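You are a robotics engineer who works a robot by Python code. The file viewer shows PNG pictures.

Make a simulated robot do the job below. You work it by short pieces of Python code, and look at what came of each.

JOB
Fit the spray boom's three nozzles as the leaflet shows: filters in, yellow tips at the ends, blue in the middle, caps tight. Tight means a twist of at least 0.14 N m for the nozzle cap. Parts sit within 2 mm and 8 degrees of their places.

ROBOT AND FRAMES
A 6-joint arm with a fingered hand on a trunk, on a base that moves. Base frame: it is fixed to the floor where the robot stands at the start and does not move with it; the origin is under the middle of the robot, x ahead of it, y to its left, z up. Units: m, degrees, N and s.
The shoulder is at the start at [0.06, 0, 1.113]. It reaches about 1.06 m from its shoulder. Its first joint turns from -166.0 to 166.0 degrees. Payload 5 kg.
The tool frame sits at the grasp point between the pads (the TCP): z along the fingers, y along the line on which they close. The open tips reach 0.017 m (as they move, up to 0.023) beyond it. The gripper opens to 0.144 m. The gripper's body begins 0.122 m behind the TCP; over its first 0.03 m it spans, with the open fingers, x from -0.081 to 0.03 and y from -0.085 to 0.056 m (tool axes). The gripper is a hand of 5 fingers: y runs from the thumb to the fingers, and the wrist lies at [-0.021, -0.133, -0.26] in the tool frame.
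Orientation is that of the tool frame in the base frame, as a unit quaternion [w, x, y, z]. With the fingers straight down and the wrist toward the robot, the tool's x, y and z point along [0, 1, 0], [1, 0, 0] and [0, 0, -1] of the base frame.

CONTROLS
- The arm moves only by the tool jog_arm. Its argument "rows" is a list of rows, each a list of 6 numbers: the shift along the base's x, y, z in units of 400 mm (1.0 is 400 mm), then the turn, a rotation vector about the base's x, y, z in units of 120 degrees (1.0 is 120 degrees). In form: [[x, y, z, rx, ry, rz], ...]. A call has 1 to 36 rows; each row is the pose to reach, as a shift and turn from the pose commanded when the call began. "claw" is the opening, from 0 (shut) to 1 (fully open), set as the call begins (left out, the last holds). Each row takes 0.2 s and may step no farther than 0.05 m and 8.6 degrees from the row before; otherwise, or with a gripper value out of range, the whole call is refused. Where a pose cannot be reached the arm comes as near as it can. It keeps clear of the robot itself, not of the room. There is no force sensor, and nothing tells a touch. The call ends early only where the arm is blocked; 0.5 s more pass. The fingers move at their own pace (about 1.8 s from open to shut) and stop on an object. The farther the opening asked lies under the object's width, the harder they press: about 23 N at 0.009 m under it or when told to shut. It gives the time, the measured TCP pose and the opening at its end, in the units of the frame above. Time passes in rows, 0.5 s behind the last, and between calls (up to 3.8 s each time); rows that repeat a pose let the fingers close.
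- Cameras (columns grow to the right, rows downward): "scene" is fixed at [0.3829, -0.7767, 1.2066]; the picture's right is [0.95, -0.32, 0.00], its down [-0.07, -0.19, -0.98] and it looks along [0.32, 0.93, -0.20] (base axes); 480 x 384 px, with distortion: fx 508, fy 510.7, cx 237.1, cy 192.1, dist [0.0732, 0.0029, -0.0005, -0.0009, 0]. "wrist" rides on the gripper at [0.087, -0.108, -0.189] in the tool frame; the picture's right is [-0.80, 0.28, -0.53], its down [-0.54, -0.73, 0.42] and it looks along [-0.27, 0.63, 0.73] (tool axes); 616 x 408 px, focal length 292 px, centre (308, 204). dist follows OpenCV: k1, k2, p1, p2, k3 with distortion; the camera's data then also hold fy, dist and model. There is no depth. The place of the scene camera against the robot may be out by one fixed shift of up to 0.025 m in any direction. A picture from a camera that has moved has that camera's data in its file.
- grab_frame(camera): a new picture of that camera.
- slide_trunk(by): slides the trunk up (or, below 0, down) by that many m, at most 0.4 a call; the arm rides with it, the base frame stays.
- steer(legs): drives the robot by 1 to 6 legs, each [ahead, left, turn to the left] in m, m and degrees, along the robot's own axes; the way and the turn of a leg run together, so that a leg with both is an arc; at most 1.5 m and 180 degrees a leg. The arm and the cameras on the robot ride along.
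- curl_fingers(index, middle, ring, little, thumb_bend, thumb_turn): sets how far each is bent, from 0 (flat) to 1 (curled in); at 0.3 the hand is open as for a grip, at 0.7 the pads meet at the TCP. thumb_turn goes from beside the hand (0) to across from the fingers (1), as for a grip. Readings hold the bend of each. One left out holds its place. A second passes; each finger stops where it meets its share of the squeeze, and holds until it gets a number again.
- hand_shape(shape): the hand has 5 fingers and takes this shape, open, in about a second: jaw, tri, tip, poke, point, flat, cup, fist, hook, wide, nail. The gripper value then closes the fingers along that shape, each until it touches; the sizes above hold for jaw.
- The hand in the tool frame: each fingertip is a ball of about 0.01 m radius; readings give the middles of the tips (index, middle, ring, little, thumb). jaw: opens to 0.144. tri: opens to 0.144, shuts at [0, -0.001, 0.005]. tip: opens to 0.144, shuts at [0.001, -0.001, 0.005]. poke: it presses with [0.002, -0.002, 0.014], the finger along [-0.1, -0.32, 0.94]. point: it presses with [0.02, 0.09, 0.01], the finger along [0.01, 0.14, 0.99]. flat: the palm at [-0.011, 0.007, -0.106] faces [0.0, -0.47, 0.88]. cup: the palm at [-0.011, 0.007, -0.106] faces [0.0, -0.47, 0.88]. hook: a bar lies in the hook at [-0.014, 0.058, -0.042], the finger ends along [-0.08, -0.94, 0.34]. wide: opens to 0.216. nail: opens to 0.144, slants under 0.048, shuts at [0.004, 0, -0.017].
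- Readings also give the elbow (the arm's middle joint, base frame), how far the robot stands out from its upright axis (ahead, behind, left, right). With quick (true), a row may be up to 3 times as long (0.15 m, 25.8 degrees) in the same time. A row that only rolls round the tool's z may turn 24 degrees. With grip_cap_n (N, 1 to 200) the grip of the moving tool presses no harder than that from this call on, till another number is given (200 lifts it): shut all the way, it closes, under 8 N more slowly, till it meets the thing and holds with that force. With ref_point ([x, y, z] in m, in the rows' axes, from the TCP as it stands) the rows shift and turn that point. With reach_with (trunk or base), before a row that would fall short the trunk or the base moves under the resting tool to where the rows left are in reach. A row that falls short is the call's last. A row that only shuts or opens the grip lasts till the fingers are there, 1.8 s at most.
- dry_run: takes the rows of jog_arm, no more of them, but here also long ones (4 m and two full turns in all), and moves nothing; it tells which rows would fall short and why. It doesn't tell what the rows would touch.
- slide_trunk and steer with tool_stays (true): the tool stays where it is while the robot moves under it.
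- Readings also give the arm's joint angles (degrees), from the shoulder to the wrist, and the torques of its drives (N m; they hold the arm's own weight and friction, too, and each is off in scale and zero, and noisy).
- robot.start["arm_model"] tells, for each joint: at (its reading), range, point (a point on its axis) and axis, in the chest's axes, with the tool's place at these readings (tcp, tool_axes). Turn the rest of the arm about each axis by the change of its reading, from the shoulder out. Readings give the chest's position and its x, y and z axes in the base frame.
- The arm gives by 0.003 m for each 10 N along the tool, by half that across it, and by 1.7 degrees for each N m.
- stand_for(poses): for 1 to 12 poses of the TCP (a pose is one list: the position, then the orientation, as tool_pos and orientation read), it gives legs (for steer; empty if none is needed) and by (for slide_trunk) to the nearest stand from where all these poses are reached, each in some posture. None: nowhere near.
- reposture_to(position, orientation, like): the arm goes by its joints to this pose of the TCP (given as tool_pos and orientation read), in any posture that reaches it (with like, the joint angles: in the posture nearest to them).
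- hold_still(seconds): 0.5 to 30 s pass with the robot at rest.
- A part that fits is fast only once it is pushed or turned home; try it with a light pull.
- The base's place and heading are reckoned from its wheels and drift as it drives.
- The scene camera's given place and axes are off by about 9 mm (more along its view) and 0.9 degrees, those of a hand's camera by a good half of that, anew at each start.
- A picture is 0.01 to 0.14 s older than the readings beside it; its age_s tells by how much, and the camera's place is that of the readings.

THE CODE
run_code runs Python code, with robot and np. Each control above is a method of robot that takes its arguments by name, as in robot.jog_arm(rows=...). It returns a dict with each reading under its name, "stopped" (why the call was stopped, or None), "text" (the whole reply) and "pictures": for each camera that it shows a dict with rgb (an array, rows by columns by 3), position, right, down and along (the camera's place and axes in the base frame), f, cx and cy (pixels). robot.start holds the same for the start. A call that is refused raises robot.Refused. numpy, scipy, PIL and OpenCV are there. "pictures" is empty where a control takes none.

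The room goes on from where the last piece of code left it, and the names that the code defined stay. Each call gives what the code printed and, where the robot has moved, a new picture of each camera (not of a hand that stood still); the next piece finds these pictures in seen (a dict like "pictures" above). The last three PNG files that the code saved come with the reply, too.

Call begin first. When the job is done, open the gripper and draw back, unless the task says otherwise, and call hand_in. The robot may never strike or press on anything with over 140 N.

Request:
begin()

```text
The code runs in /workdir/runs/start0.
clock: 0.0
tool_pos: [0.3989, -0.3202, 1.2066]
orientation: [0.001, 0.707, 0.707, -0.001]
grip_width: 0.1435
shape: jaw
bend: [0.3, 0.3, 0.3, 0.3, 0.3, 0.97]
fingertips: [[0.0089, 0.0804, 0.0046], [-0.0163, 0.0822, 0.0061], [-0.0383, 0.0827, -0.0001], [-0.0608, 0.0795, -0.0257], [0.0002, -0.0827, 0.0031]]
joint angles: [59.1, -8.6, 0.0, 104.3, 11.5, 79.4, -90.3]
joint torques: [-0.25, -15.55, 0.56, -12.81, 1.56, 0.05, 0.09]
elbow: [0.0563, 0.0131, 1.4701]
trunk travel left (down, up): [-0.522, 0.068]
robot x, y, heading: [0.001, 0.0029, -0.0]
stands out: [0.506, 0.319, 0.319, 0.409]
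chest position: [-0.0006, -0.0002, 1.1125]
chest axes: [[1.0, 0.0, -0.0002], [0.0, 1.0, 0.0003], [0.0002, -0.0003, 1.0]]
at 0 s; pictures: scene, wrist
```

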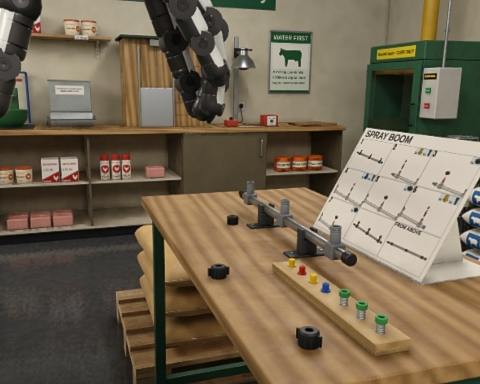

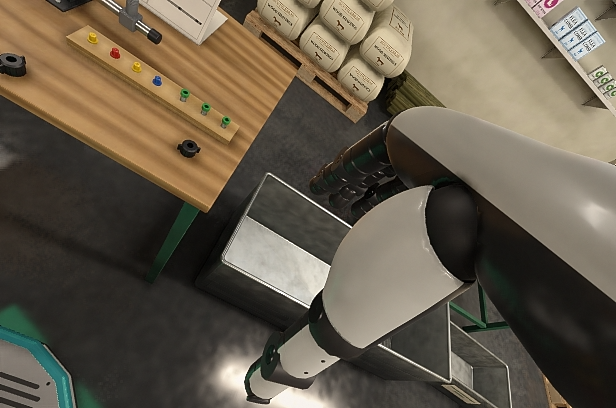

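```python
import numpy as np, cv2, json
from PIL import Image
s=robot.start
for k,v in s.items():
    if k=='pictures':
        for c,p in v.items():
            print(c,{a:(b if a!='rgb' else b.shape) for a,b in p.items()})
    else: print(k,v)
def up(im,name,k=3,box=None):
    if box: im=im[box[1]:box[3],box[0]:box[2]]
    Image.fromarray(cv2.resize(im,None,fx=k,fy=k,interpolation=cv2.INTER_CUBIC)).save(name)
up(s['pictures']['scene']['rgb'],'a.png',4,(180,110,480,384))
up(s['pictures']['wrist']['rgb'],'b.png',4,(0,0,310,220))
```

```text
stopped None
text clock: 0.0
tool_pos: [0.3989, -0.3202, 1.2066]
orientation: [0.001, 0.707, 0.707, -0.001]
grip_width: 0.1435
shape: jaw
bend: [0.3, 0.3, 0.3, 0.3, 0.3, 0.97]
fingertips: [[0.0089, 0.0804, 0.0046], [-0.0163, 0.0822, 0.0061], [-0.0383, 0.0827, -0.0001], [-0.0608, 0.0795, -0.0257], [0.0002, -0.0827, 0.0031]]
joint angles: [59.1, -8.6, 0.0, 104.3, 11.5, 79.4, -90.3]
joint torques: [-0.25, -15.55, 0.56, -12.81, 1.56, 0.05, 0.09]
elbow: [0.0563, 0.0131, 1.4701]
trunk travel left (down, up): [-0.522, 0.068]
robot x, y, heading: [0.001, 0.0029, -0.0]
stands out: [0.506, 0.319, 0.319, 0.409]
chest position: [-0.0006, -0.0002, 1.1125]
chest axes: [[1.0, 0.0, -0.0002], [0.0, 1.0, 0.0003], [0.0002, -0.0003, 1.0]]
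clock 0.0
tool_pos [0.3989, -0.3202, 1.2066]
orientation [0.001, 0.707, 0.707, -0.001]
grip_width 0.1435
shape jaw
bend [0.3, 0.3, 0.3, 0.3, 0.3, 0.97]
fingertips [[0.0089, 0.0804, 0.0046], [-0.0163, 0.0822, 0.0061], [-0.0383, 0.0827, -0.0001], [-0.0608, 0.0795, -0.0257], [0.0002, -0.0827, 0.0031]]
joint angles [59.1, -8.6, 0.0, 104.3, 11.5, 79.4, -90.3]
joint torques [-0.25, -15.55, 0.56, -12.81, 1.56, 0.05, 0.09]
elbow [0.0563, 0.0131, 1.4701]
trunk travel left (down, up) [-0.522, 0.068]
robot x, y, heading [0.001, 0.0029, -0.0]
stands out [0.506, 0.319, 0.319, 0.409]
chest position [-0.0006, -0.0002, 1.1125]
chest axes [[1.0, 0.0, -0.0002], [0.0, 1.0, 0.0003], [0.0002, -0.0003, 1.0]]
scene {'position': array([ 0.3829, -0.7767,  1.2066]), 'right': array([ 0.9466, -0.3225,  0.    ]), 'down': array([-0.0659, -0.1933, -0.9789]), 'along': array([ 0.3157,  0.9266, -0.2043]), 'f': 508.0, 'cx': 237.1, 'cy': 192.1, 'fy': 510.7, 'dist': array([ 0.0732,  0.0029, -0.0005, -0.0009,  0.    ]), 'model': 'radial', 'age_s': 0.105, 'rgb': (384, 480, 3)}
wrist {'position': array([ 0.291 , -0.2344,  1.3955]), 'right': array([ 0.2837, -0.7961,  0.5345]), 'down': array([-0.727 , -0.542 , -0.4215]), 'along': array([ 0.6253, -0.2691, -0.7325]), 'f': 292.1, 'cx': 308.0, 'cy': 204.0, 'age_s': 0.039, 'rgb': (408, 616, 3)}
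arm_model {'at': [59.06, -8.61, 0.0, 104.32, 11.45, 79.45, -90.31], 'range': [[-164.0, 164.0], [-84.0, 118.0], [0.0, 0.0], [2.0, 147.0], [-164.0, 164.0], [-164.0, 164.0], [-172.0, 172.0]], 'point': [[0.0598, 0.0003, -0.1714], [0.0598, 0.0004, 0.0003], [0.0516, 0.014, 0.1052], [0.0524, 0.0127, 0.3559], [0.1215, -0.1027, 0.3818], [0.2643, -0.3408, 0.3542], [0.3064, -0.3408, 0.2983]], 'axis': [[0.0002, -0.0003, -1.0], [0.8577, 0.5141, 0.0], [0.0, 0.0, 0.0], [0.8577, 0.5141, 0.0], [0.5116, -0.8535, -0.099], [0.9926, -0.0052, 0.1216], [0.6017, -0.0007, -0.7987]], 'slides': [False, False, False, False, False, False, False], 'tcp': [0.3976, -0.3197, 0.0939], 'tool_axes': [[0.0006, 1.0, -0.0004], [1.0, -0.0006, -0.0001], [-0.0001, -0.0004, -1.0]]}
at 0 s; pictures: a.png, b.png
```

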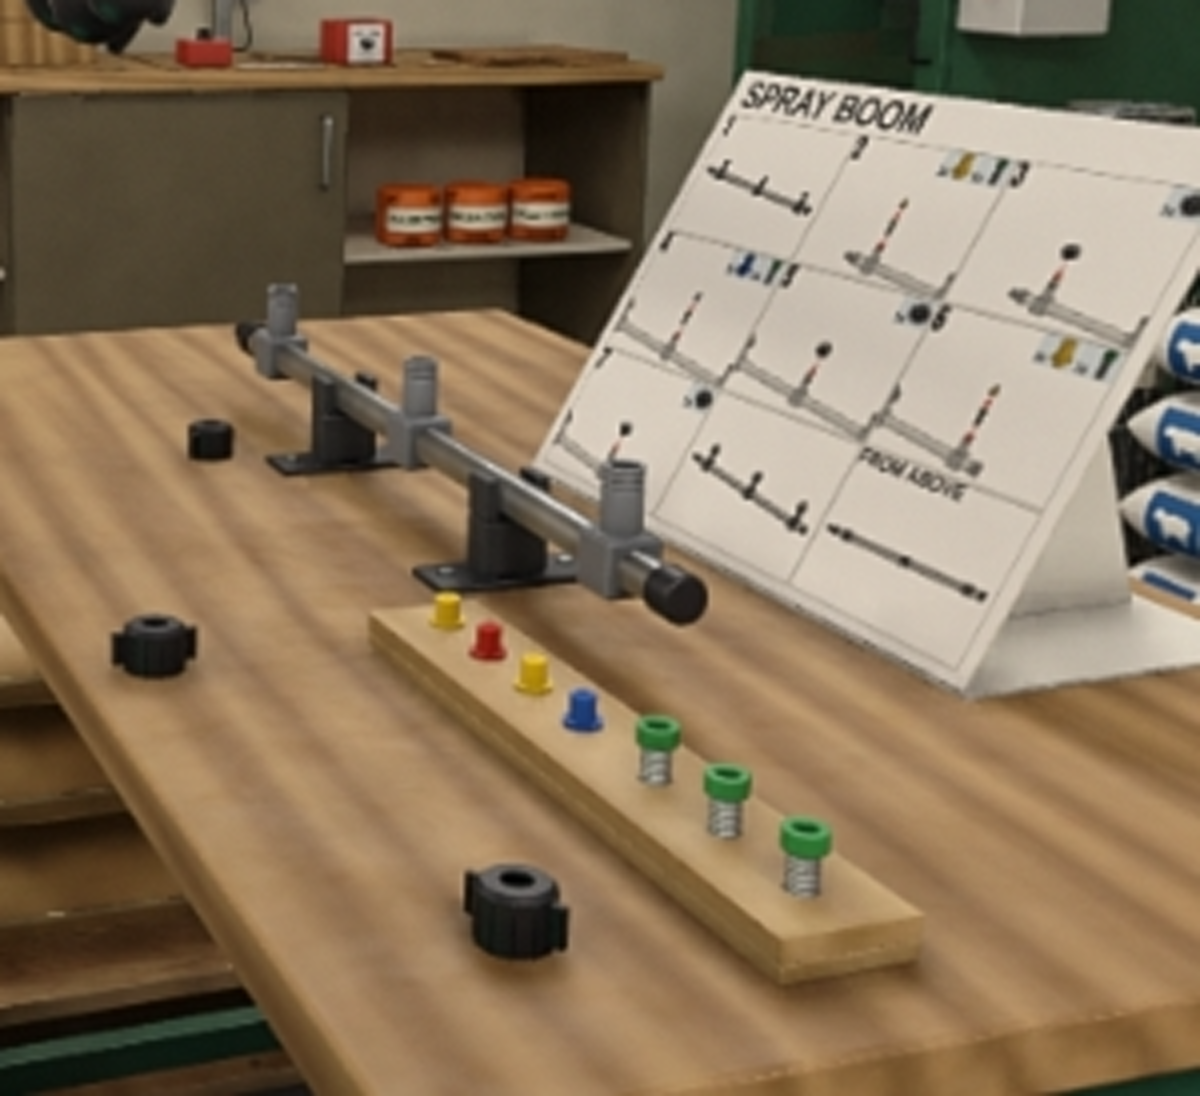

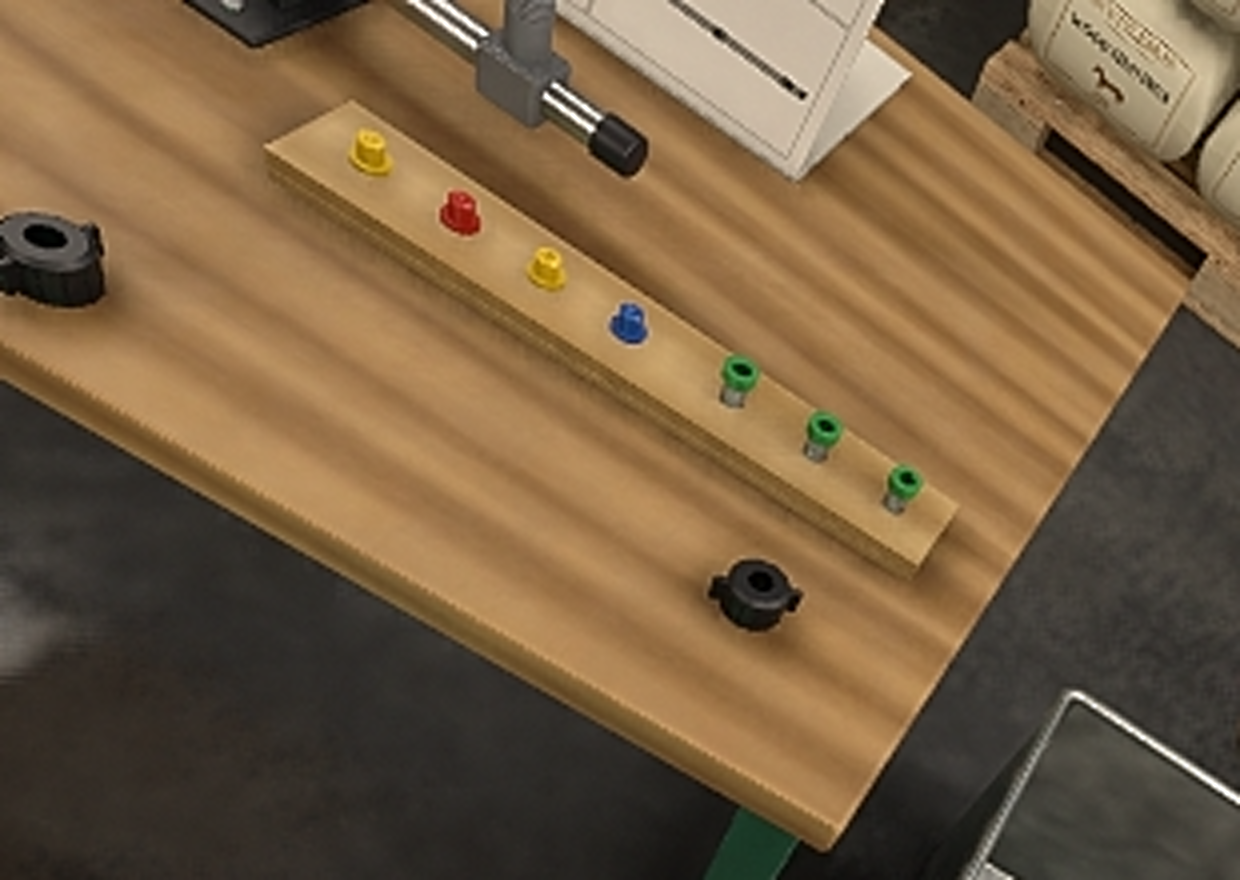

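```python
from scipy.spatial.transform import Rotation as Rot
def ray(p,u,v):
    fy=p.get('fy',p['f'])
    if 'dist' in p:
        K=np.array([[p['f'],0,p['cx']],[0,fy,p['cy']],[0,0,1.]])
        x,y=cv2.undistortPoints(np.array([[[u,v]]],float),K,np.array(p['dist'],float))[0,0]
    else: x,y=(u-p['cx'])/p['f'],(v-p['cy'])/fy
    d=np.array(p['right'])*x+np.array(p['down'])*y+np.array(p['along'])
    return np.array(p['position']),d/np.linalg.norm(d)
def proj(p,X):
    X=np.atleast_2d(X)-p['position']
    c=np.c_[X@p['right'],X@p['down'],X@p['along']]
    x,y=c[:,0]/c[:,2],c[:,1]/c[:,2]
    if 'dist' in p:
        k1,k2,p1,p2,k3=p['dist'];r2=x*x+y*y;g=1+k1*r2+k2*r2*r2+k3*r2**3
        x,y=x*g+2*p1*x*y+p2*(r2+2*x*x),y*g+p1*(r2+2*y*y)+2*p2*x*y
    return np.c_[p['f']*x+p['cx'],p.get('fy',p['f'])*y+p['cy']].squeeze()
def tri(rs):
    A=np.zeros((3,3));b=np.zeros(3)
    for o,d in rs:
        M=np.eye(3)-np.outer(d,d);A+=M;b+=M@o
    X=np.linalg.solve(A,b)
    return X,[np.linalg.norm(np.cross(X-o,d)) for o,d in rs]
def onz(p,u,v,z):
    o,d=ray(p,u,v);return o+d*(z-o[2])/d[2]
S0=s['pictures']['scene'];W0=s['pictures']['wrist']
pts={'y1':((447,610),(370,152)),'red':((488,640),(461,212)),'y2':((533,674),(547,268)),'blue':((583,710),(630,322)),
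'f1':((658,724),(741,370)),'f2':((728,773),(825,426)),'f3':((806,826),(905,479)),'capA':((516,878),(760,581)),'capB':((156,623),(47,236)),
'bc1':((783,938),(918,565)),'bc2':((922,914),(958,508)),'bc3':((370,613),(265,147)),'end':((683,598),(632,155)),'leaf':((968,695),(797,180))}
for k,(a,b) in pts.items():
    X,e=tri([ray(S0,180+a[0]/4-.375,110+a[1]/4-.375),ray(W0,b[0]/4-.375,b[1]/4-.375)])
    print(k,X.round(4),np.round(e,4))
```

```text
y1 [0.8211 0.1632 0.8362] [0.0053 0.0053]
red [0.8213 0.1131 0.8375] [0.0047 0.0047]
y2 [0.8227 0.0648 0.8377] [0.0039 0.0039]
blue [0.8238 0.0159 0.8385] [0.0033 0.0033]
f1 [ 0.8246 -0.049   0.8576] [0.0029 0.0029]
f2 [ 0.8258 -0.1025  0.8581] [0.0023 0.0023]
f3 [ 0.8265 -0.1557  0.8594] [0.0019 0.0019]
capA [ 0.7161 -0.1297  0.8421] [0.0031 0.0031]
capB [0.6661 0.1924 0.8365] [0.007 0.007]
bc1 [ 0.7952 -0.1896  0.8363] [0.0014 0.0014]
bc2 [ 0.8564 -0.1878  0.8351] [0.0014 0.0014]
bc3 [0.7897 0.1947 0.8273] [0.0056 0.0056]
end [0.9128 0.0768 0.863 ] [0.0028 0.0028]
leaf [1.0559 0.0357 0.8108] [0.0014 0.0014]
at 0 s; pictures: none, as the robot has not moved
```

```python
for nm,uv in {'farleft':(141,197),'farback':(305,187),'front':(257,383)}.items():
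    print(nm,onz(S0,*uv,0.818).round(3))
for nm,uv in {'corner':(207,206),'edge':(0,86),'back':(300,65)}.items():
    print(nm,onz(W0,*uv,0.818).round(3))
for nm,uv in {'n1':(283,287),'n2':(421,360),'n3':(625,466)}.items():
    o,d=ray(S0,180+uv[0]/4,110+uv[1]/4);print(nm,(o+d*(0.912-o[0])/d[0]).round(3))
print('capC',onz(S0,180+211/4,110+426/4,0.836))
q=[0,0.7071,0.7071,0]
print(robot.stand_for(poses=[[0.91,0.62,0.93]+q,[0.91,0.13,0.93]+q,[0.716,-0.13,0.83]+q,[0.826,-0.156,0.85]+q,[0.666,0.19,0.83]+q]))
```

```text
farleft [0.631 1.016 0.818]
farback [1.267 0.992 0.818]
front [ 0.608 -0.199  0.818]
corner [ 0.619 -0.233  0.818]
edge [0.609 0.17  0.818]
back [ 1.309 -0.223  0.818]
n1 [0.912 0.648 0.922]
n2 [0.912 0.392 0.919]
n3 [0.912 0.132 0.918]
capC [0.83230279 0.58151415 0.836     ]
{'stopped': None, 'text': 'legs: [[0.15, 0.225, 0.0]]\nby: 0.0', 'legs': [[0.15, 0.225, 0.0]], 'by': 0.0, 'pictures': {}}
at 0 s; pictures: scene, wrist
```

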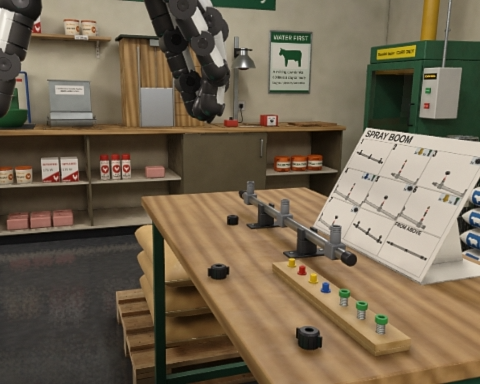

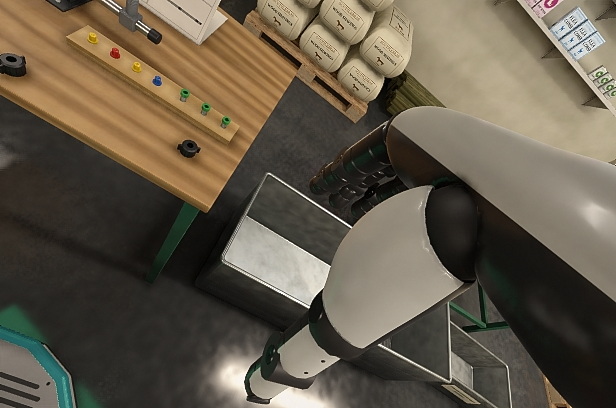

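```python
r=robot.steer(legs=[[0.22,0.25,0]])
print(r['text'])
```

```text
clock: 2.3
tool_pos: [0.6225, -0.0654, 1.2072]
orientation: [0.001, 0.705, 0.709, 0.0]
grip_width: 0.1435
shape: jaw
bend: [0.3, 0.3, 0.3, 0.3, 0.3, 0.97]
fingertips: [[0.0089, 0.0804, 0.0046], [-0.0163, 0.0822, 0.0061], [-0.0383, 0.0827, -0.0001], [-0.0608, 0.0795, -0.0257], [0.0002, -0.0827, 0.0031]]
joint angles: [59.1, -8.6, 0.0, 104.3, 11.4, 79.4, -90.3]
joint torques: [-0.21, -15.29, 0.79, -12.82, 1.65, 0.17, 0.0]
elbow: [0.2741, 0.2691, 1.4664]
trunk travel left (down, up): [-0.522, 0.068]
robot x, y, heading: [0.226, 0.2505, 0.4]
stands out: [0.505, 0.319, 0.319, 0.41]
chest position: [0.2211, 0.2531, 1.1126]
chest axes: [[1.0, 0.0078, 0.0001], [-0.0078, 1.0, 0.0006], [-0.0001, -0.0006, 1.0]]
at 2 s; pictures: scene, wrist
```

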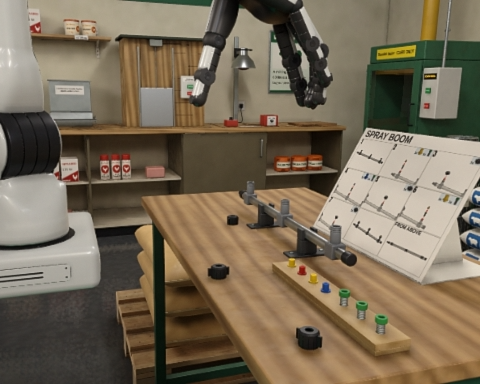

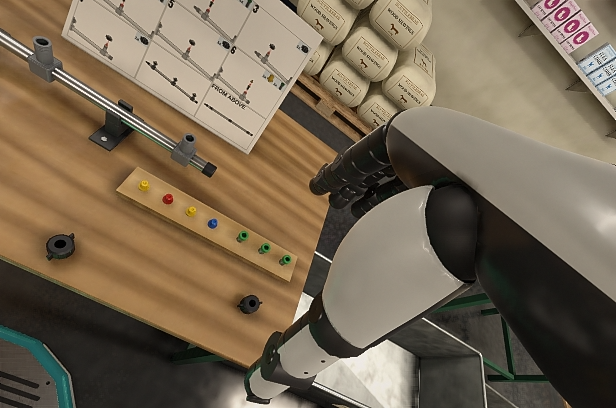

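```python
def Rq(q): return Rot.from_quat([q[1],q[2],q[3],q[0]])
def qR(R):
    x,y,z,w=R.as_quat();return [w,x,y,z]
R0=Rot.from_matrix(np.array([[0,1,0],[1,0,0],[0,0,-1.]]))
def Rz(a): return Rot.from_euler('z',a,degrees=True)
def Ry(a): return Rot.from_euler('y',a,degrees=True)
def Rx(a): return Rot.from_euler('x',a,degrees=True)
ST={'p':np.array(r['tool_pos']),'R':Rq(r['orientation']),'r':r}
LOG=[]
def mkrows(wps,step=0.04,astep=7.5):
    p0,Rr=ST['p'],ST['R'];rows=[];pp,RR=p0,Rr
    for p,R in wps:
        p=np.array(p,float);rv=(R*RR.inv()).as_rotvec()
        n=max(1,int(np.ceil(np.linalg.norm(p-pp)/step-1e-9)),int(np.ceil(np.degrees(np.linalg.norm(rv))/astep-1e-9)))
        for i in range(1,n+1):
            pi=pp+(p-pp)*i/n;Ri=Rot.from_rotvec(rv*i/n)*RR
            rows.append((pi,Ri))
        pp,RR=p,R
    return rows
def torows(ch):
    return [list((p-ST['p'])/0.4)+list(np.degrees((R*ST['R'].inv()).as_rotvec())/120) for p,R in ch]
def brief(r):
    R=Rq(r['orientation'])
    e=np.degrees((R*ST['R'].inv()).as_rotvec())
    print('t',r['clock'],'pos',r['tool_pos'],'err mm',((np.array(r['tool_pos'])-ST['p'])*1000).round(1),'rot err',e.round(2),'w',r['grip_width'],'stop',r['stopped'])
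def path(wps,claw=None,step=0.04,astep=7.5,hold=0,quiet=False,**kw):
    rows=mkrows(wps,step,astep);rows+=[rows[-1]]*hold
    while rows:
        n=min(36,len(rows))
        while n>1 and np.abs(np.array(torows(rows[:n]))).max()>1: n-=1
        ch,rows=rows[:n],rows[n:]
        a=dict(rows=[[float(x) for x in w] for w in torows(ch)],**kw)
        if claw is not None: a['claw']=float(claw)
        r=robot.jog_arm(**a)
        ST['p'],ST['R']=ch[-1];ST['r']=r
        if r['stopped']:
            print(r['text']);ST['p']=np.array(r['tool_pos']);ST['R']=Rq(r['orientation']);raise RuntimeError('stopped')
    if not quiet: brief(r)
    return r
def go(p=None,R=None,**kw):
    return path([(ST['p'] if p is None else p,ST['R'] if R is None else R)],**kw)
def rel(dx=0,dy=0,dz=0,**kw): return go(ST['p']+np.array([dx,dy,dz]),**kw)
def dry(wps):
    rows=torows([(np.array(p,float),R) for p,R in wps])
    print(robot.dry_run(rows=[[float(x) for x in w] for w in rows])['text'])
def snap(cam='wrist'):
    g=robot.grab_frame(camera=cam);p=g['pictures'][cam]
    p=dict(p);rr=g if 'tool_pos' in g else ST['r']
    p['tp']=np.array(rr['tool_pos']);p['tR']=Rq(rr['orientation']);p['cp']=ST['p'].copy();p['cR']=ST['R'];p['tips']=np.array(rr['fingertips']);p['cam']=cam
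    LOG.append(p);p['id']=len(LOG)-1
    return p
W1=snap()
dry([([0.85,0.2,1.17],Ry(-20)*R0)])
r=go([0.85,0.2,1.17],Ry(-20)*R0)
print(r['text']);print(r['pictures'].keys())
W2=snap();up(W2['rgb'],'a.png',3,(0,0,420,300))
```

```text
every row is in reach
fingertips at the last pose, as now bent (base frame): [[0.928, 0.211, 1.192], [0.929, 0.186, 1.191], [0.928, 0.163, 1.197], [0.916, 0.141, 1.221], [0.773, 0.201, 1.138]]
t 4.6 pos [0.8504, 0.202, 1.169] err mm [ 0.4  2.  -1. ] rot err [-0.08  0.54 -0.01] w 0.1436 stop None
clock: 4.6
tool_pos: [0.8504, 0.202, 1.169]
orientation: [0.12, 0.697, 0.697, 0.119]
grip_width: 0.1436
shape: jaw
bend: [0.3, 0.3, 0.3, 0.3, 0.3, 0.97]
fingertips: [[0.0089, 0.0804, 0.0046], [-0.0163, 0.0822, 0.0061], [-0.0383, 0.0827, -0.0001], [-0.0606, 0.0797, -0.0266], [0.0002, -0.0827, 0.0031]]
joint angles: [12.1, -12.5, 0.0, 121.5, 28.2, 20.5, -43.8]
joint torques: [0.32, -15.42, 0.75, -14.0, 0.36, -1.63, 0.13]
elbow: [0.2444, 0.2631, 1.4663]
joints allow a turn about the tool's z of: [0.0, 0.0]
trunk travel left (down, up): [-0.522, 0.068]
robot x, y, heading: [0.226, 0.2505, 0.4]
stands out: [0.724, 0.319, 0.319, 0.319]
chest position: [0.2237, 0.2545, 1.1119]
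chest axes: [[1.0, 0.0077, -0.0006], [-0.0077, 1.0, -0.0003], [0.0006, 0.0003, 1.0]]
dict_keys([])
at 5 s; pictures: scene, wrist, a.png
```

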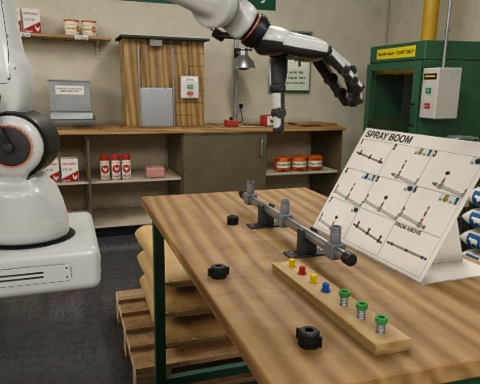

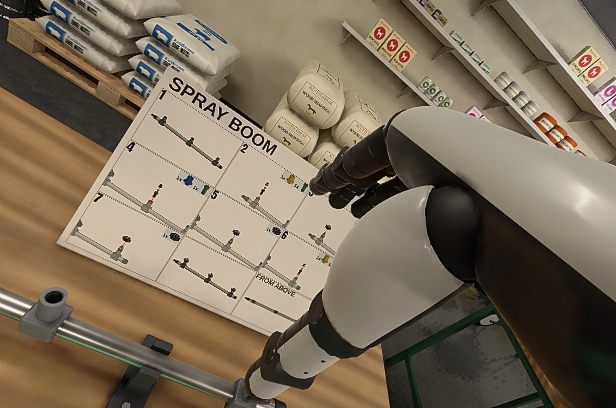

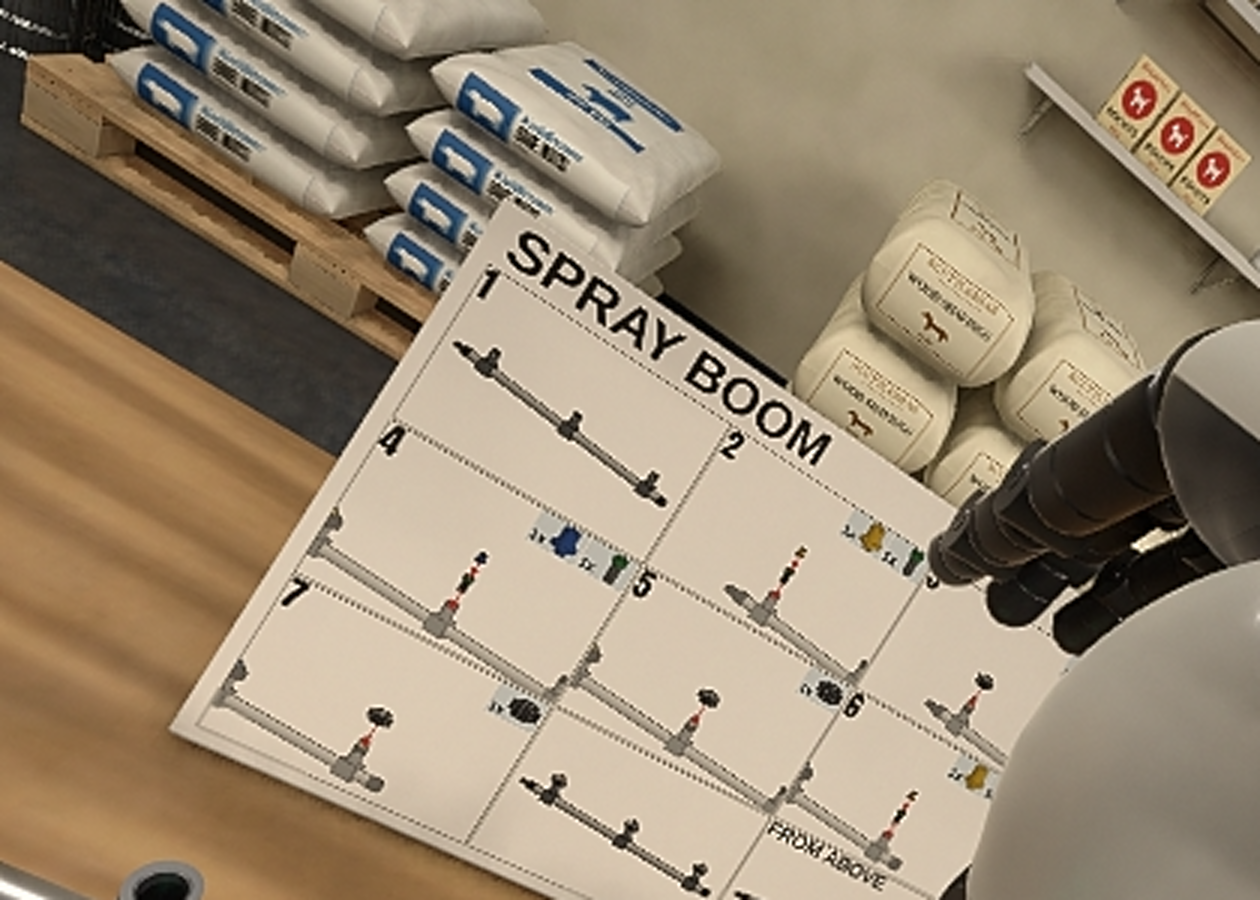

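```python
A,e=tri([ray(W2,57,243.5),ray(S0,180+527/4,110+470/4)]);print(A,e)
B,e=tri([ray(W2,169,66.5),ray(S0,180+745/4,110+71/4)]);print(B,e)
r=go([0.90,0.05,1.13],Ry(-25)*R0)
W3=snap();up(W3['rgb'],'a.png',3,(0,0,420,330))
```

```text
[1.00715301 0.44162059 0.82072891] [np.float64(0.008933062831029709), np.float64(0.008933062831029608)]
[1.18613917 0.46299807 1.08983749] [np.float64(0.0003398714926491732), np.float64(0.00033987149264927906)]
t 6.9 pos [0.8979, 0.0503, 1.1303] err mm [-2.1  0.3  0.3] rot err [0.04 0.07 0.18] w 0.1436 stop None
at 7 s; pictures: scene, wrist, a.png
```

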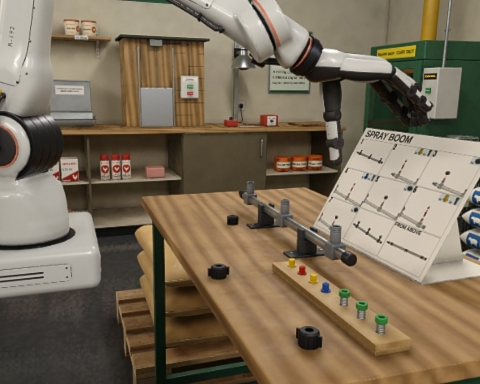

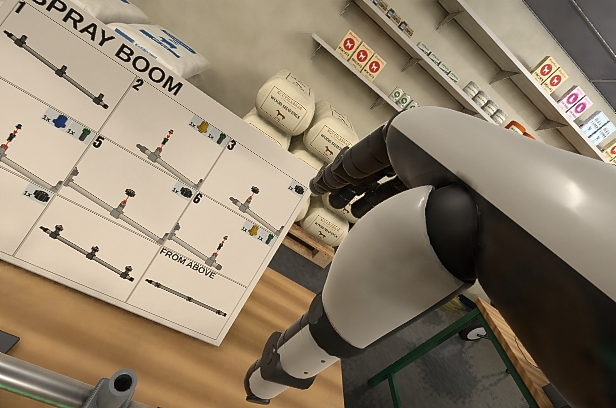

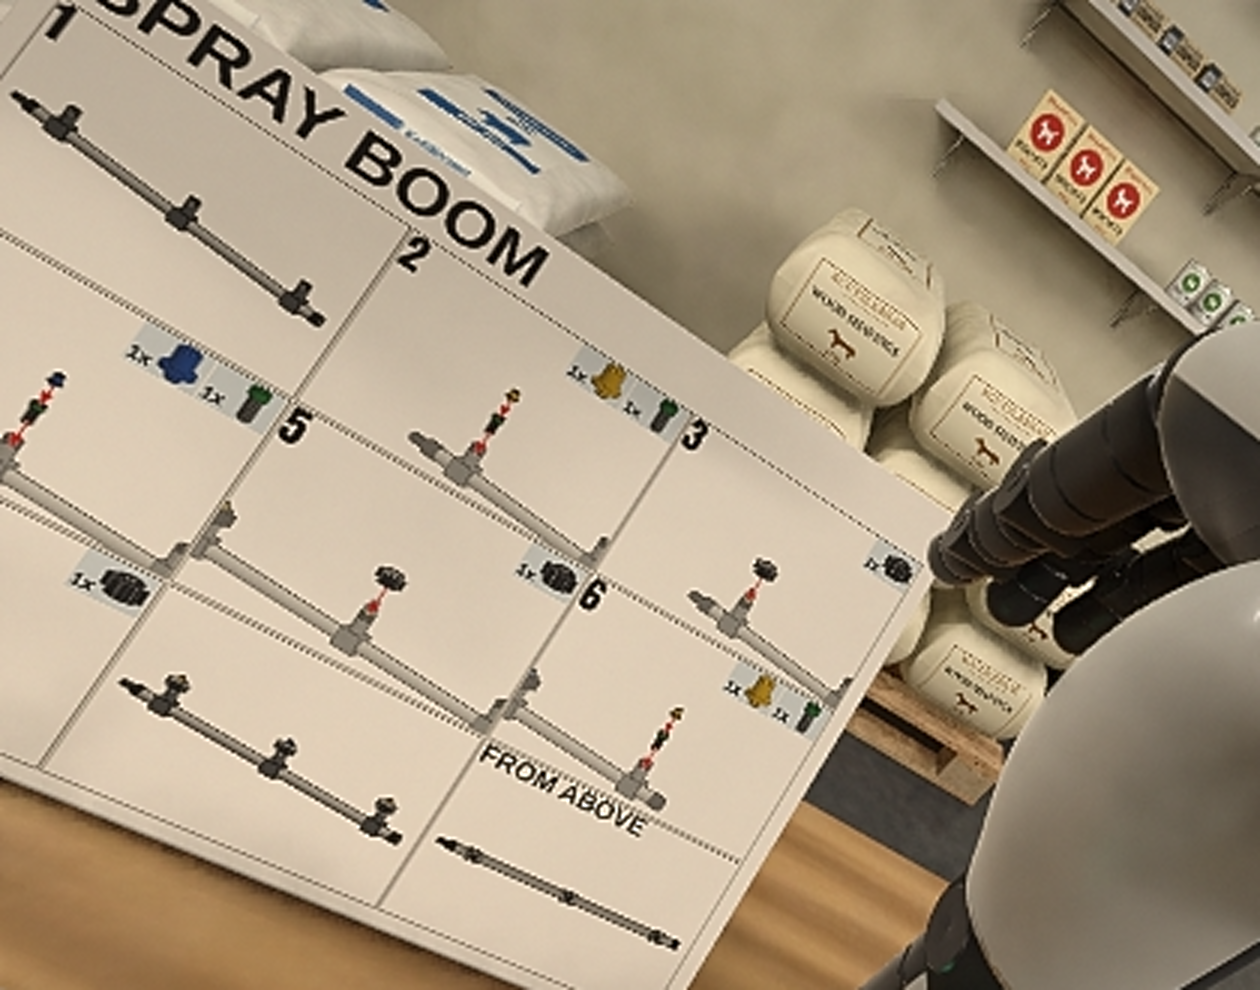

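```python
# nominal hand-eye from the data
def he(p):
    Rc=np.c_[p['right'],p['down'],p['along']]
    return p['tR'].inv().apply(p['position']-p['tp']), p['tR'].inv().as_matrix()@Rc
for p in (W1,W2,W3): print(he(p)[0].round(4),he(p)[1].T.round(4).tolist())
g=robot.grab_frame(camera='wrist');print(g.keys());print(g['text'])
HEt=np.mean([he(p)[0] for p in (W1,W2,W3)],0);HER=Rot.from_matrix([he(p)[1] for p in (W1,W2,W3)]).mean()
def viewpose(X,R,uv,dist):
    d=np.array([(uv[0]-308)/292.1,(uv[1]-204)/292.1,1]);d/=np.linalg.norm(d)
    return np.array(X)-R.apply(HEt+HER.apply(d)*dist)
for R in [R0,Rz(30)*R0,Rz(-30)*R0,Rz(60)*R0,Ry(20)*R0]:
    print(viewpose([0.82,0.02,0.84],R,(180,200),0.35).round(3))
```

```text
[ 0.0872 -0.1065 -0.1873] [[-0.7962, 0.2856, -0.5334], [-0.5432, -0.7257, 0.4223], [-0.2664, 0.626, 0.733]]
[ 0.0867 -0.1065 -0.1882] [[-0.7953, 0.2846, -0.5352], [-0.5438, -0.7249, 0.4227], [-0.2676, 0.6273, 0.7313]]
[ 0.0859 -0.108  -0.1871] [[-0.7962, 0.2833, -0.5346], [-0.5433, -0.7238, 0.4255], [-0.2665, 0.6292, 0.7302]]
dict_keys(['stopped', 'text', 'taken', 'pictures'])
taken
[ 0.763 -0.095  0.96 ]
[ 0.828 -0.108  0.96 ]
[ 0.713 -0.051  0.96 ]
[ 0.891 -0.087  0.96 ]
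[ 0.807 -0.095  0.973]
at 7 s; pictures: none, as the robot has not moved
```

```python
def view(X,R,uv=(180,200),dist=0.35,zmin=0.985):
    while True:
        p=viewpose(X,R,uv,dist)
        if p[2]>=zmin: break
        dist+=0.005
    return p,R
V=[view([0.82,0.02,0.84],R0),view([0.82,0.02,0.84],Rz(35)*R0),view([0.82,0.02,0.84],Rz(65)*R0),
   view([0.82,0.05,0.84],Rz(20)*Ry(20)*R0,(200,250)),view([0.82,0.05,0.84],Rz(-30)*R0),view([0.82,0.05,0.84],Rz(-30)*Rx(15)*R0,(150,150)),
   view([0.82,0.1,0.84],Rx(-15)*R0,(200,120)),view([0.82,0.1,0.84],Ry(15)*R0,(120,250),0.3)]
for p,R in V: print(p.round(3))
dry([([0.8,0.0,1.1],R0)]+V)
```

```text
[ 0.749 -0.098  0.987]
[ 0.829 -0.117  0.987]
[ 0.896 -0.095  0.987]
[ 0.864 -0.006  0.986]
[ 0.699 -0.016  0.987]
[ 0.572 -0.087  0.987]
[ 0.656 -0.021  0.988]
[ 0.868 -0.035  0.988]
every row is in reach
fingertips at the last pose, as now bent (base frame): [[0.944, -0.024, 0.961], [0.945, -0.049, 0.96], [0.948, -0.072, 0.965], [0.952, -0.094, 0.992], [0.787, -0.033, 1.006]]
at 7 s; pictures: scene, wrist
```

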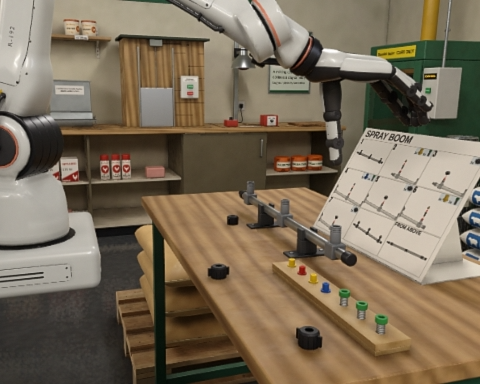

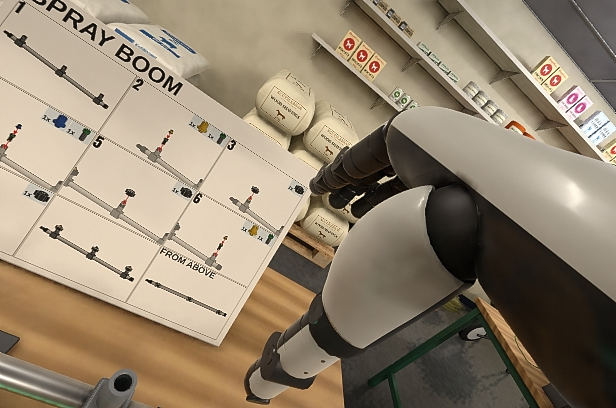

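```python
def sheet(ims,name,cols=2,k=1):
    ims=[cv2.resize(i,None,fx=k,fy=k,interpolation=cv2.INTER_CUBIC) if k!=1 else i for i in ims]
    h=max(i.shape[0] for i in ims);w=max(i.shape[1] for i in ims)
    rows=(len(ims)+cols-1)//cols
    o=np.zeros((rows*h,cols*w,3),np.uint8)
    for n,i in enumerate(ims): o[n//cols*h:n//cols*h+i.shape[0],n%cols*w:n%cols*w+i.shape[1]]=i
    Image.fromarray(o).save(name)
go([0.8,0.0,1.1],R0)
CV=[];SC=[]
for p,R in V:
    r=go(p,R,hold=1);print(r['joint angles'],r['chest position']);CV.append(snap());CV[-1]['r']=r
sheet([c['rgb'] for c in CV],'a.png')
```

```text
t 8.2 pos [0.7991, 0.0004, 1.1014] err mm [-0.9  0.4  1.4] rot err [ 0.32  0.   -0.16] w 0.1437 stop None
t 9.6 pos [0.7476, -0.0947, 0.9887] err mm [-1.   3.   2.2] rot err [0.24 0.08 0.  ] w 0.1437 stop None
[48.7, 15.8, 0.0, 107.8, 33.5, 45.6, -91.6] [0.2229, 0.2529, 1.1136]
t 11.2 pos [0.8273, -0.1148, 0.9873] err mm [-1.7  2.6  0.8] rot err [0.26 0.25 0.13] w 0.1437 stop None
[46.3, 38.4, 0.0, 73.6, 17.3, 79.9, -119.4] [0.2233, 0.2526, 1.1136]
t 12.4 pos [0.8955, -0.0931, 0.9866] err mm [-1.   1.4  0.1] rot err [-0.09  0.14  0.29] w 0.1437 stop None
[40.0, 63.8, 0.0, 29.7, -4.3, 118.2, -143.8] [0.2246, 0.2523, 1.1125]
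t 14.3 pos [0.8646, -0.0046, 0.986] err mm [ 0.9  1.  -0.4] rot err [-0.28 -0.03 -0.01] w 0.1437 stop None
[27.9, 33.3, 0.0, 77.7, -4.2, 68.0, -72.7] [0.2229, 0.2521, 1.1126]
t 17.1 pos [0.6996, -0.0145, 0.9871] err mm [0.3 1.7 0.6] rot err [0.03 0.41 0.16] w 0.1437 stop None
[37.5, -3.5, 0.0, 131.3, 10.3, 18.7, -25.0] [0.2229, 0.2535, 1.1128]
t 18.6 pos [0.5717, -0.0867, 0.9869] err mm [-0.2  0.7 -0.3] rot err [ 0.07 -0.23  0.14] w 0.1437 stop None
[70.2, -0.8, 0.0, 130.9, 42.7, 48.5, -87.7] [0.2226, 0.2532, 1.1128]
t 20.3 pos [0.6558, -0.0199, 0.9875] err mm [ 0.1  0.6 -1. ] rot err [-0.29  0.31 -0.12] w 0.1437 stop None
[43.4, -8.9, 0.0, 137.0, 38.9, 24.1, -92.4] [0.2227, 0.2536, 1.1128]
t 22.1 pos [0.8672, -0.0339, 0.9866] err mm [-0.6  0.7 -1.3] rot err [ 0.06  0.52 -0.17] w 0.1437 stop None
[31.0, 31.0, 0.0, 81.6, -1.2, 57.9, -53.4] [0.2229, 0.2517, 1.1135]
at 22 s; pictures: scene, wrist, a.png
```

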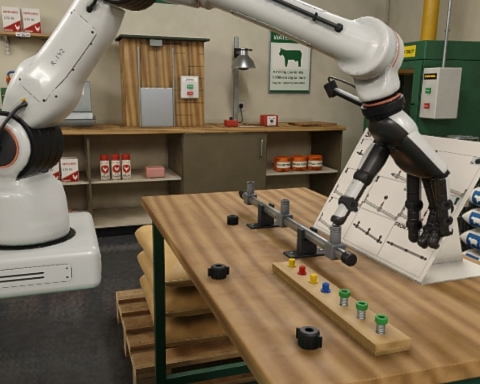

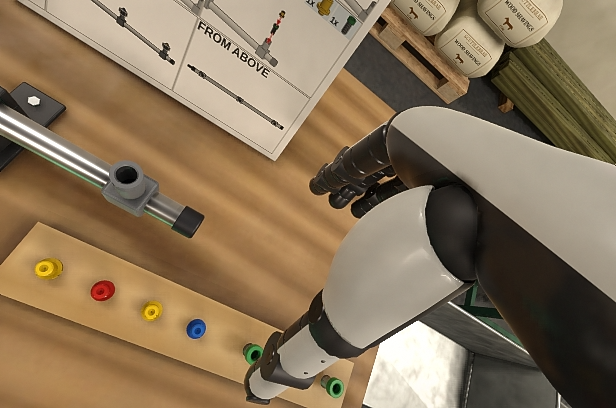

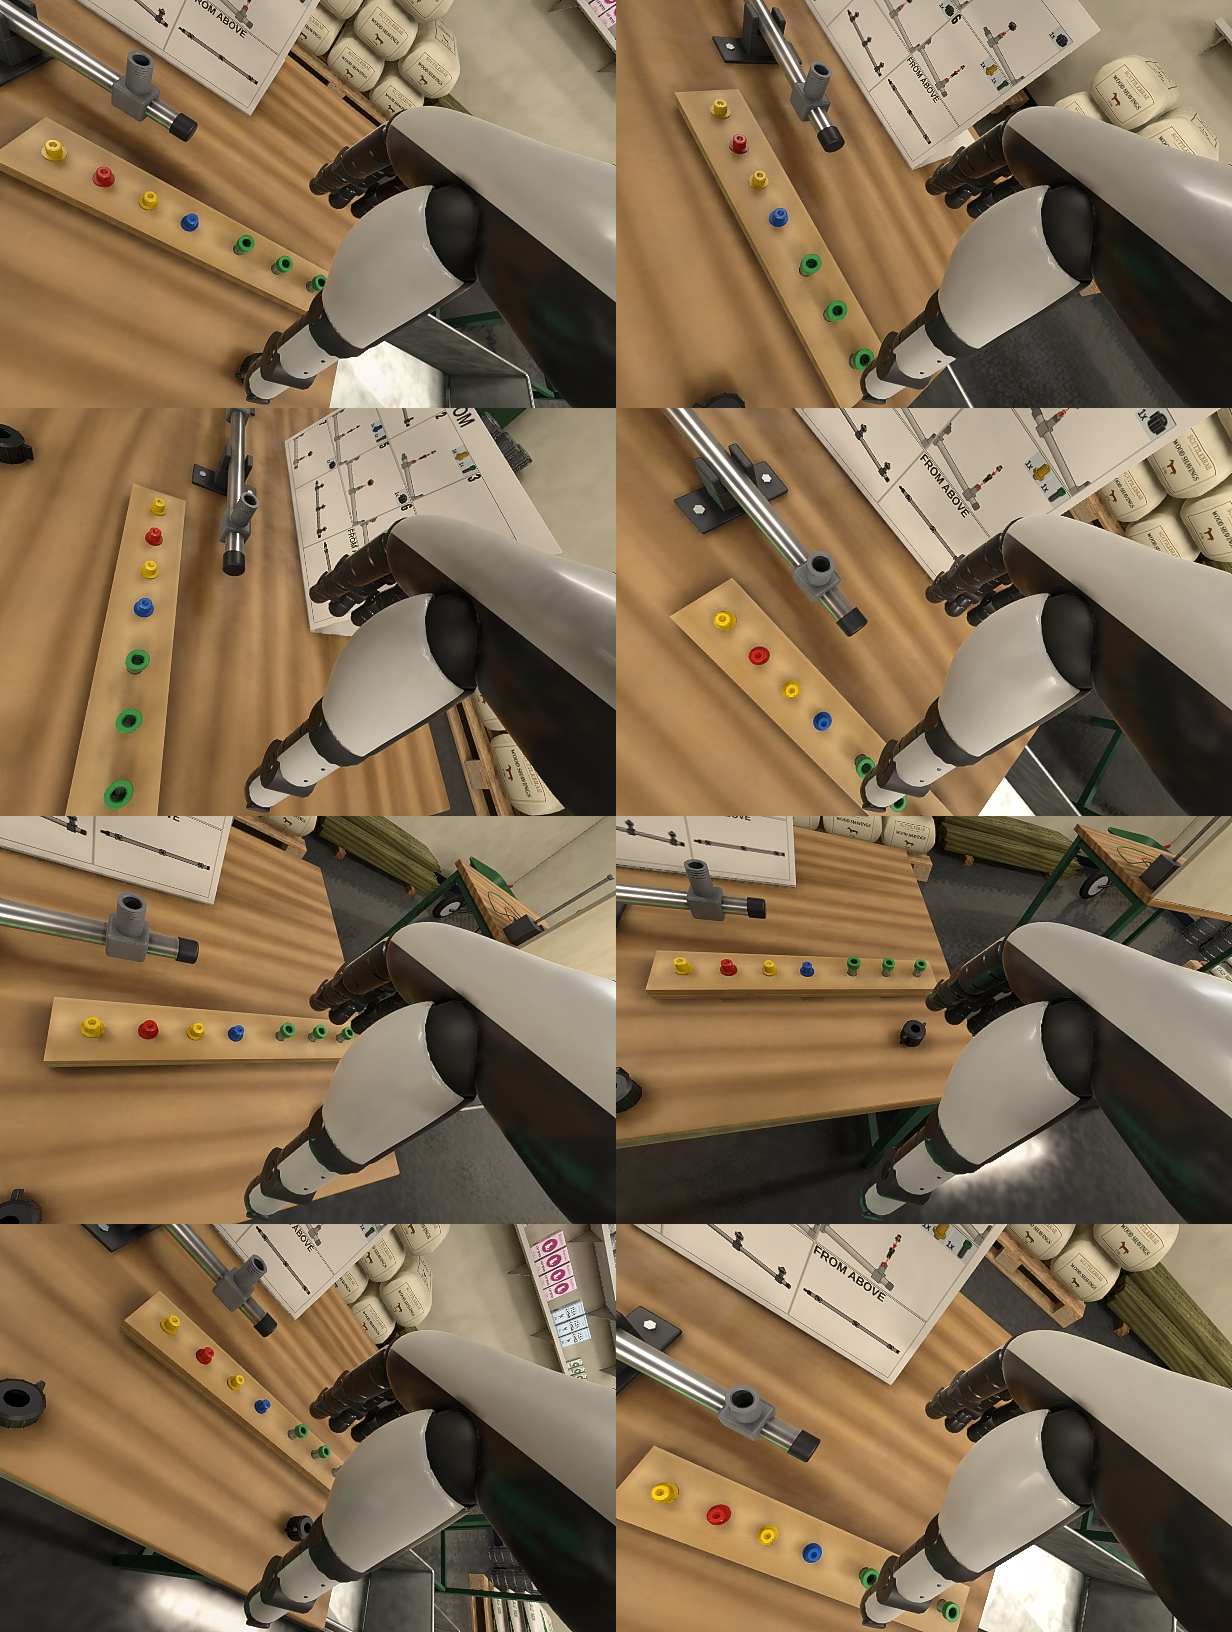

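```python
P={'y1':[0.8211,0.1632,0.8362],'red':[0.8213,0.1131,0.8375],'y2':[0.8227,0.0648,0.8377],'blue':[0.8238,0.0159,0.8385],
'f1':[0.8246,-0.049,0.8576],'f2':[0.8258,-0.1025,0.8581],'f3':[0.8265,-0.1557,0.8594],'n3':[0.912,0.132,0.918]}
def crop(p,X,h=24,k=6):
    u,v=proj(p,np.array(X)) if len(X)==3 else X
    u,v=int(round(u)),int(round(v))
    im=cv2.copyMakeBorder(p['rgb'],200,200,200,200,cv2.BORDER_CONSTANT)
    u=min(max(u,-100),700);v=min(max(v,-100),500)
    c=im[v-h+200:v+h+200,u-h+200:u+h+200]
    return cv2.resize(c,None,fx=k,fy=k,interpolation=cv2.INTER_CUBIC)
sheet([crop(CV[i],P[n],26,5) for i in (0,1,2,3,4,5) for n in ('y1','blue','f1','f2','n3')],'a.png',5)
```

```text
at 22 s; pictures: a.png
```

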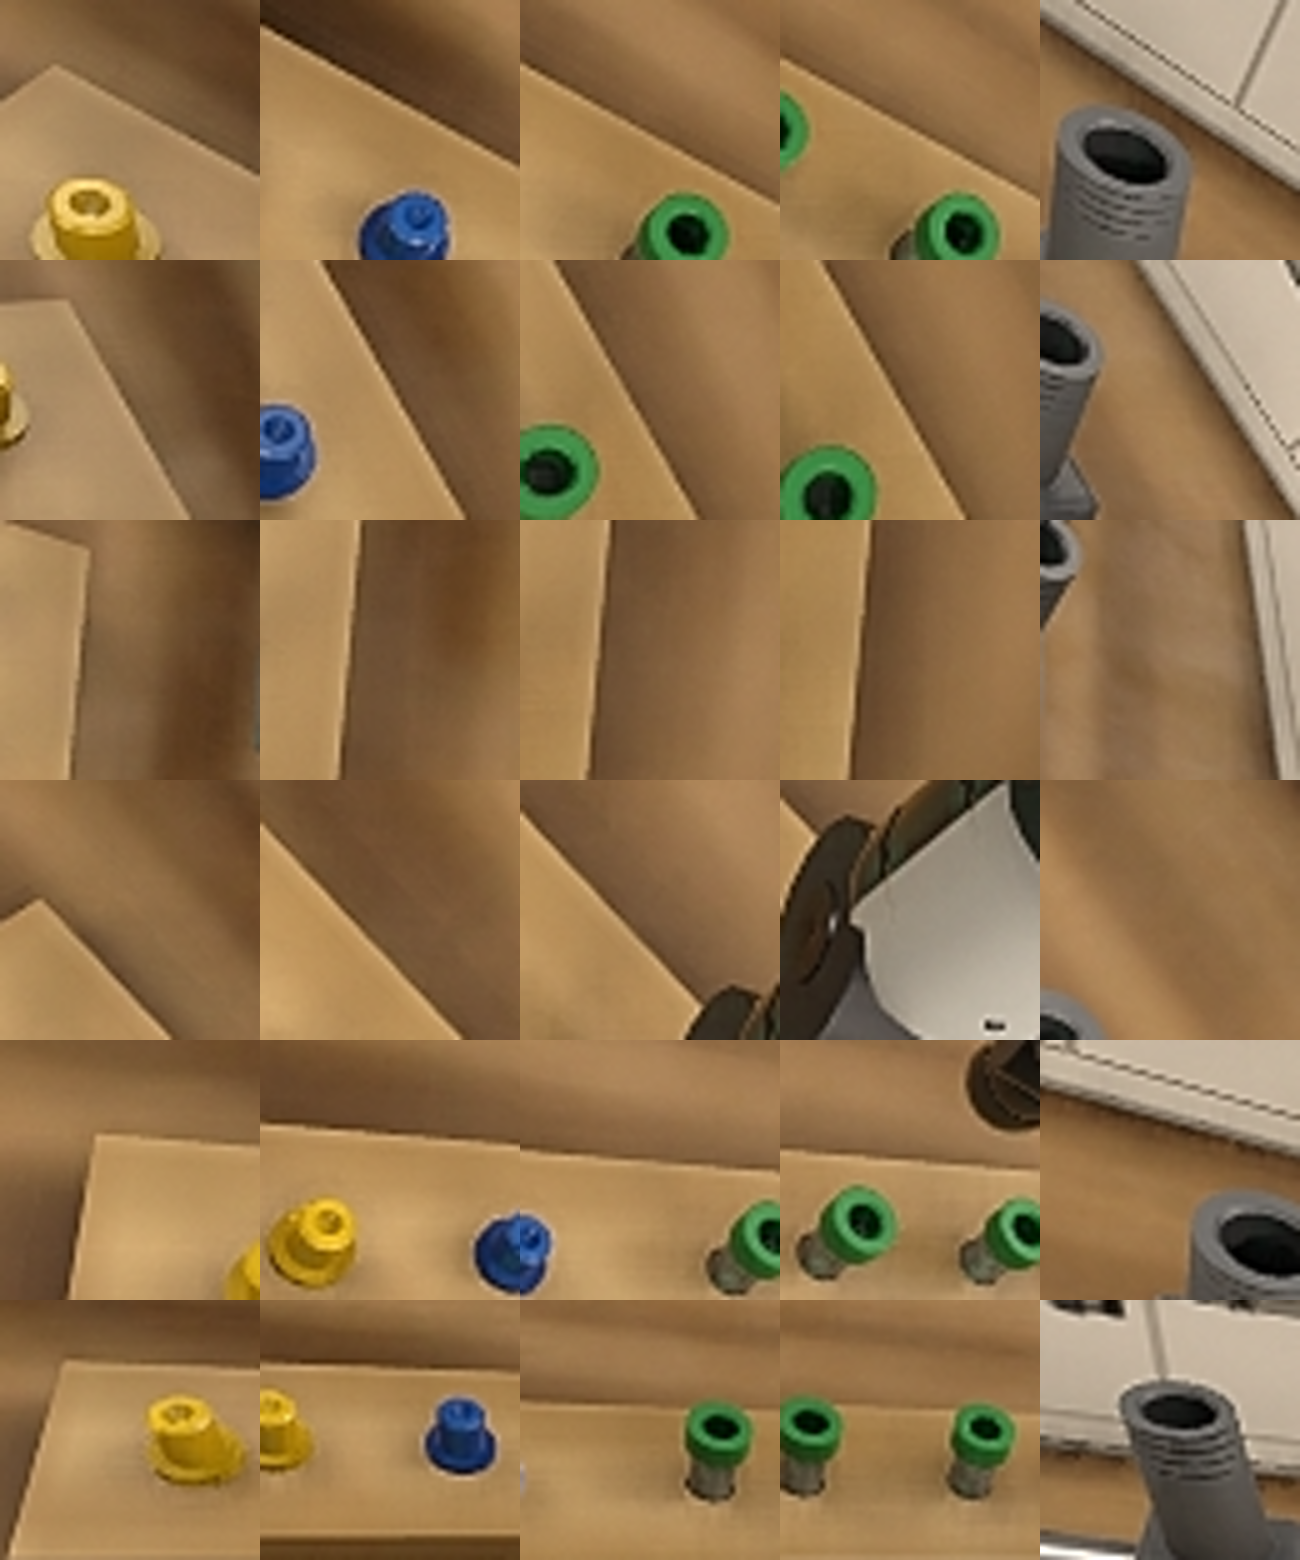

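```python
from scipy.optimize import least_squares
from scipy import ndimage as ndi
def blobs(p,col,amin=25):
    hsv=cv2.cvtColor(p['rgb'],cv2.COLOR_RGB2HSV).astype(int);H,S,Vv=hsv[...,0],hsv[...,1],hsv[...,2]
    m={'y':(H>=19)&(H<=32)&(S>150)&(Vv>90),'r':((H<=5)|(H>=172))&(S>140)&(Vv>60),'b':(H>=100)&(H<=122)&(S>110)&(Vv>40),'g':(H>=50)&(H<=80)&(S>100)&(Vv>55)}[col]
    m=ndi.binary_fill_holes(ndi.binary_closing(m))
    L,n=ndi.label(m);out=[]
    for i in range(1,n+1):
        yy,xx=np.nonzero(L==i)
        if len(xx)>=amin: out.append((xx.mean(),yy.mean(),len(xx)))
    return out
col={'y1':'y','red':'r','y2':'y','blue':'b','f1':'g','f2':'g','f3':'g'}
P.update({k:np.array(v)+np.array([-0.015,-0.02,0.0]) for k,v in P.items()})
for i,c in enumerate(CV):
    print(i,{k:[tuple(np.round(b,1).tolist()) for b in blobs(c,k,60) if b[0]<380] for k in 'yrbg'})
```

```text
0 {'y': [(54.5, 152.6, 329.0), (148.5, 200.5, 334.0)], 'r': [(103.1, 176.8, 303.0)], 'b': [(189.8, 222.1, 221.0)], 'g': [(245.3, 243.2, 207.0), (284.0, 263.6, 187.0), (317.5, 282.2, 91.0)]}
1 {'y': [(103.4, 110.4, 226.0), (141.6, 181.1, 240.0)], 'r': [(122.5, 144.8, 181.0)], 'b': [(162.5, 217.6, 216.0)], 'g': [(194.7, 263.6, 282.0), (220.4, 310.4, 306.0), (245.7, 358.2, 204.0)]}
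2 {'y': [(157.9, 99.0, 245.0), (148.9, 161.8, 304.0)], 'r': [(153.9, 128.6, 207.0)], 'b': [(143.4, 199.5, 262.0)], 'g': [(137.1, 251.8, 366.0), (128.4, 312.5, 468.0), (118.0, 386.0, 613.0)]}
3 {'y': [(108.5, 212.2, 392.0), (175.1, 281.0, 330.0)], 'r': [(142.7, 247.3, 266.0)], 'b': [(206.1, 312.8, 240.0)], 'g': [(247.5, 357.5, 153.0)]}
4 {'y': [(91.8, 211.3, 445.0), (195.4, 215.1, 279.0)], 'r': [(147.9, 213.6, 262.0)], 'b': [(235.8, 216.8, 169.0)], 'g': [(287.5, 213.5, 142.0), (319.2, 215.7, 98.0)]}
5 {'y': [(66.1, 150.3, 299.0), (153.3, 151.9, 218.0)], 'r': [(111.6, 151.6, 181.0)], 'b': [(190.6, 153.1, 125.0)], 'g': [(237.3, 146.0, 109.0), (272.2, 147.6, 97.0), (304.2, 148.5, 80.0)]}
6 {'y': [(170.3, 100.4, 329.0), (235.5, 157.8, 224.0)], 'r': [(204.3, 131.2, 194.0)], 'b': [(262.0, 181.8, 132.0)], 'g': [(301.4, 206.6, 110.0), (323.5, 227.5, 82.0)]}
7 {'y': [(324.6, 7.1, 142.0), (48.2, 268.6, 533.0), (151.3, 310.6, 396.0)], 'r': [(102.2, 290.3, 351.0)], 'b': [(195.7, 328.6, 263.0)], 'g': [(252.6, 352.9, 151.0)]}
at 22 s; pictures: none, as the robot has not moved
```

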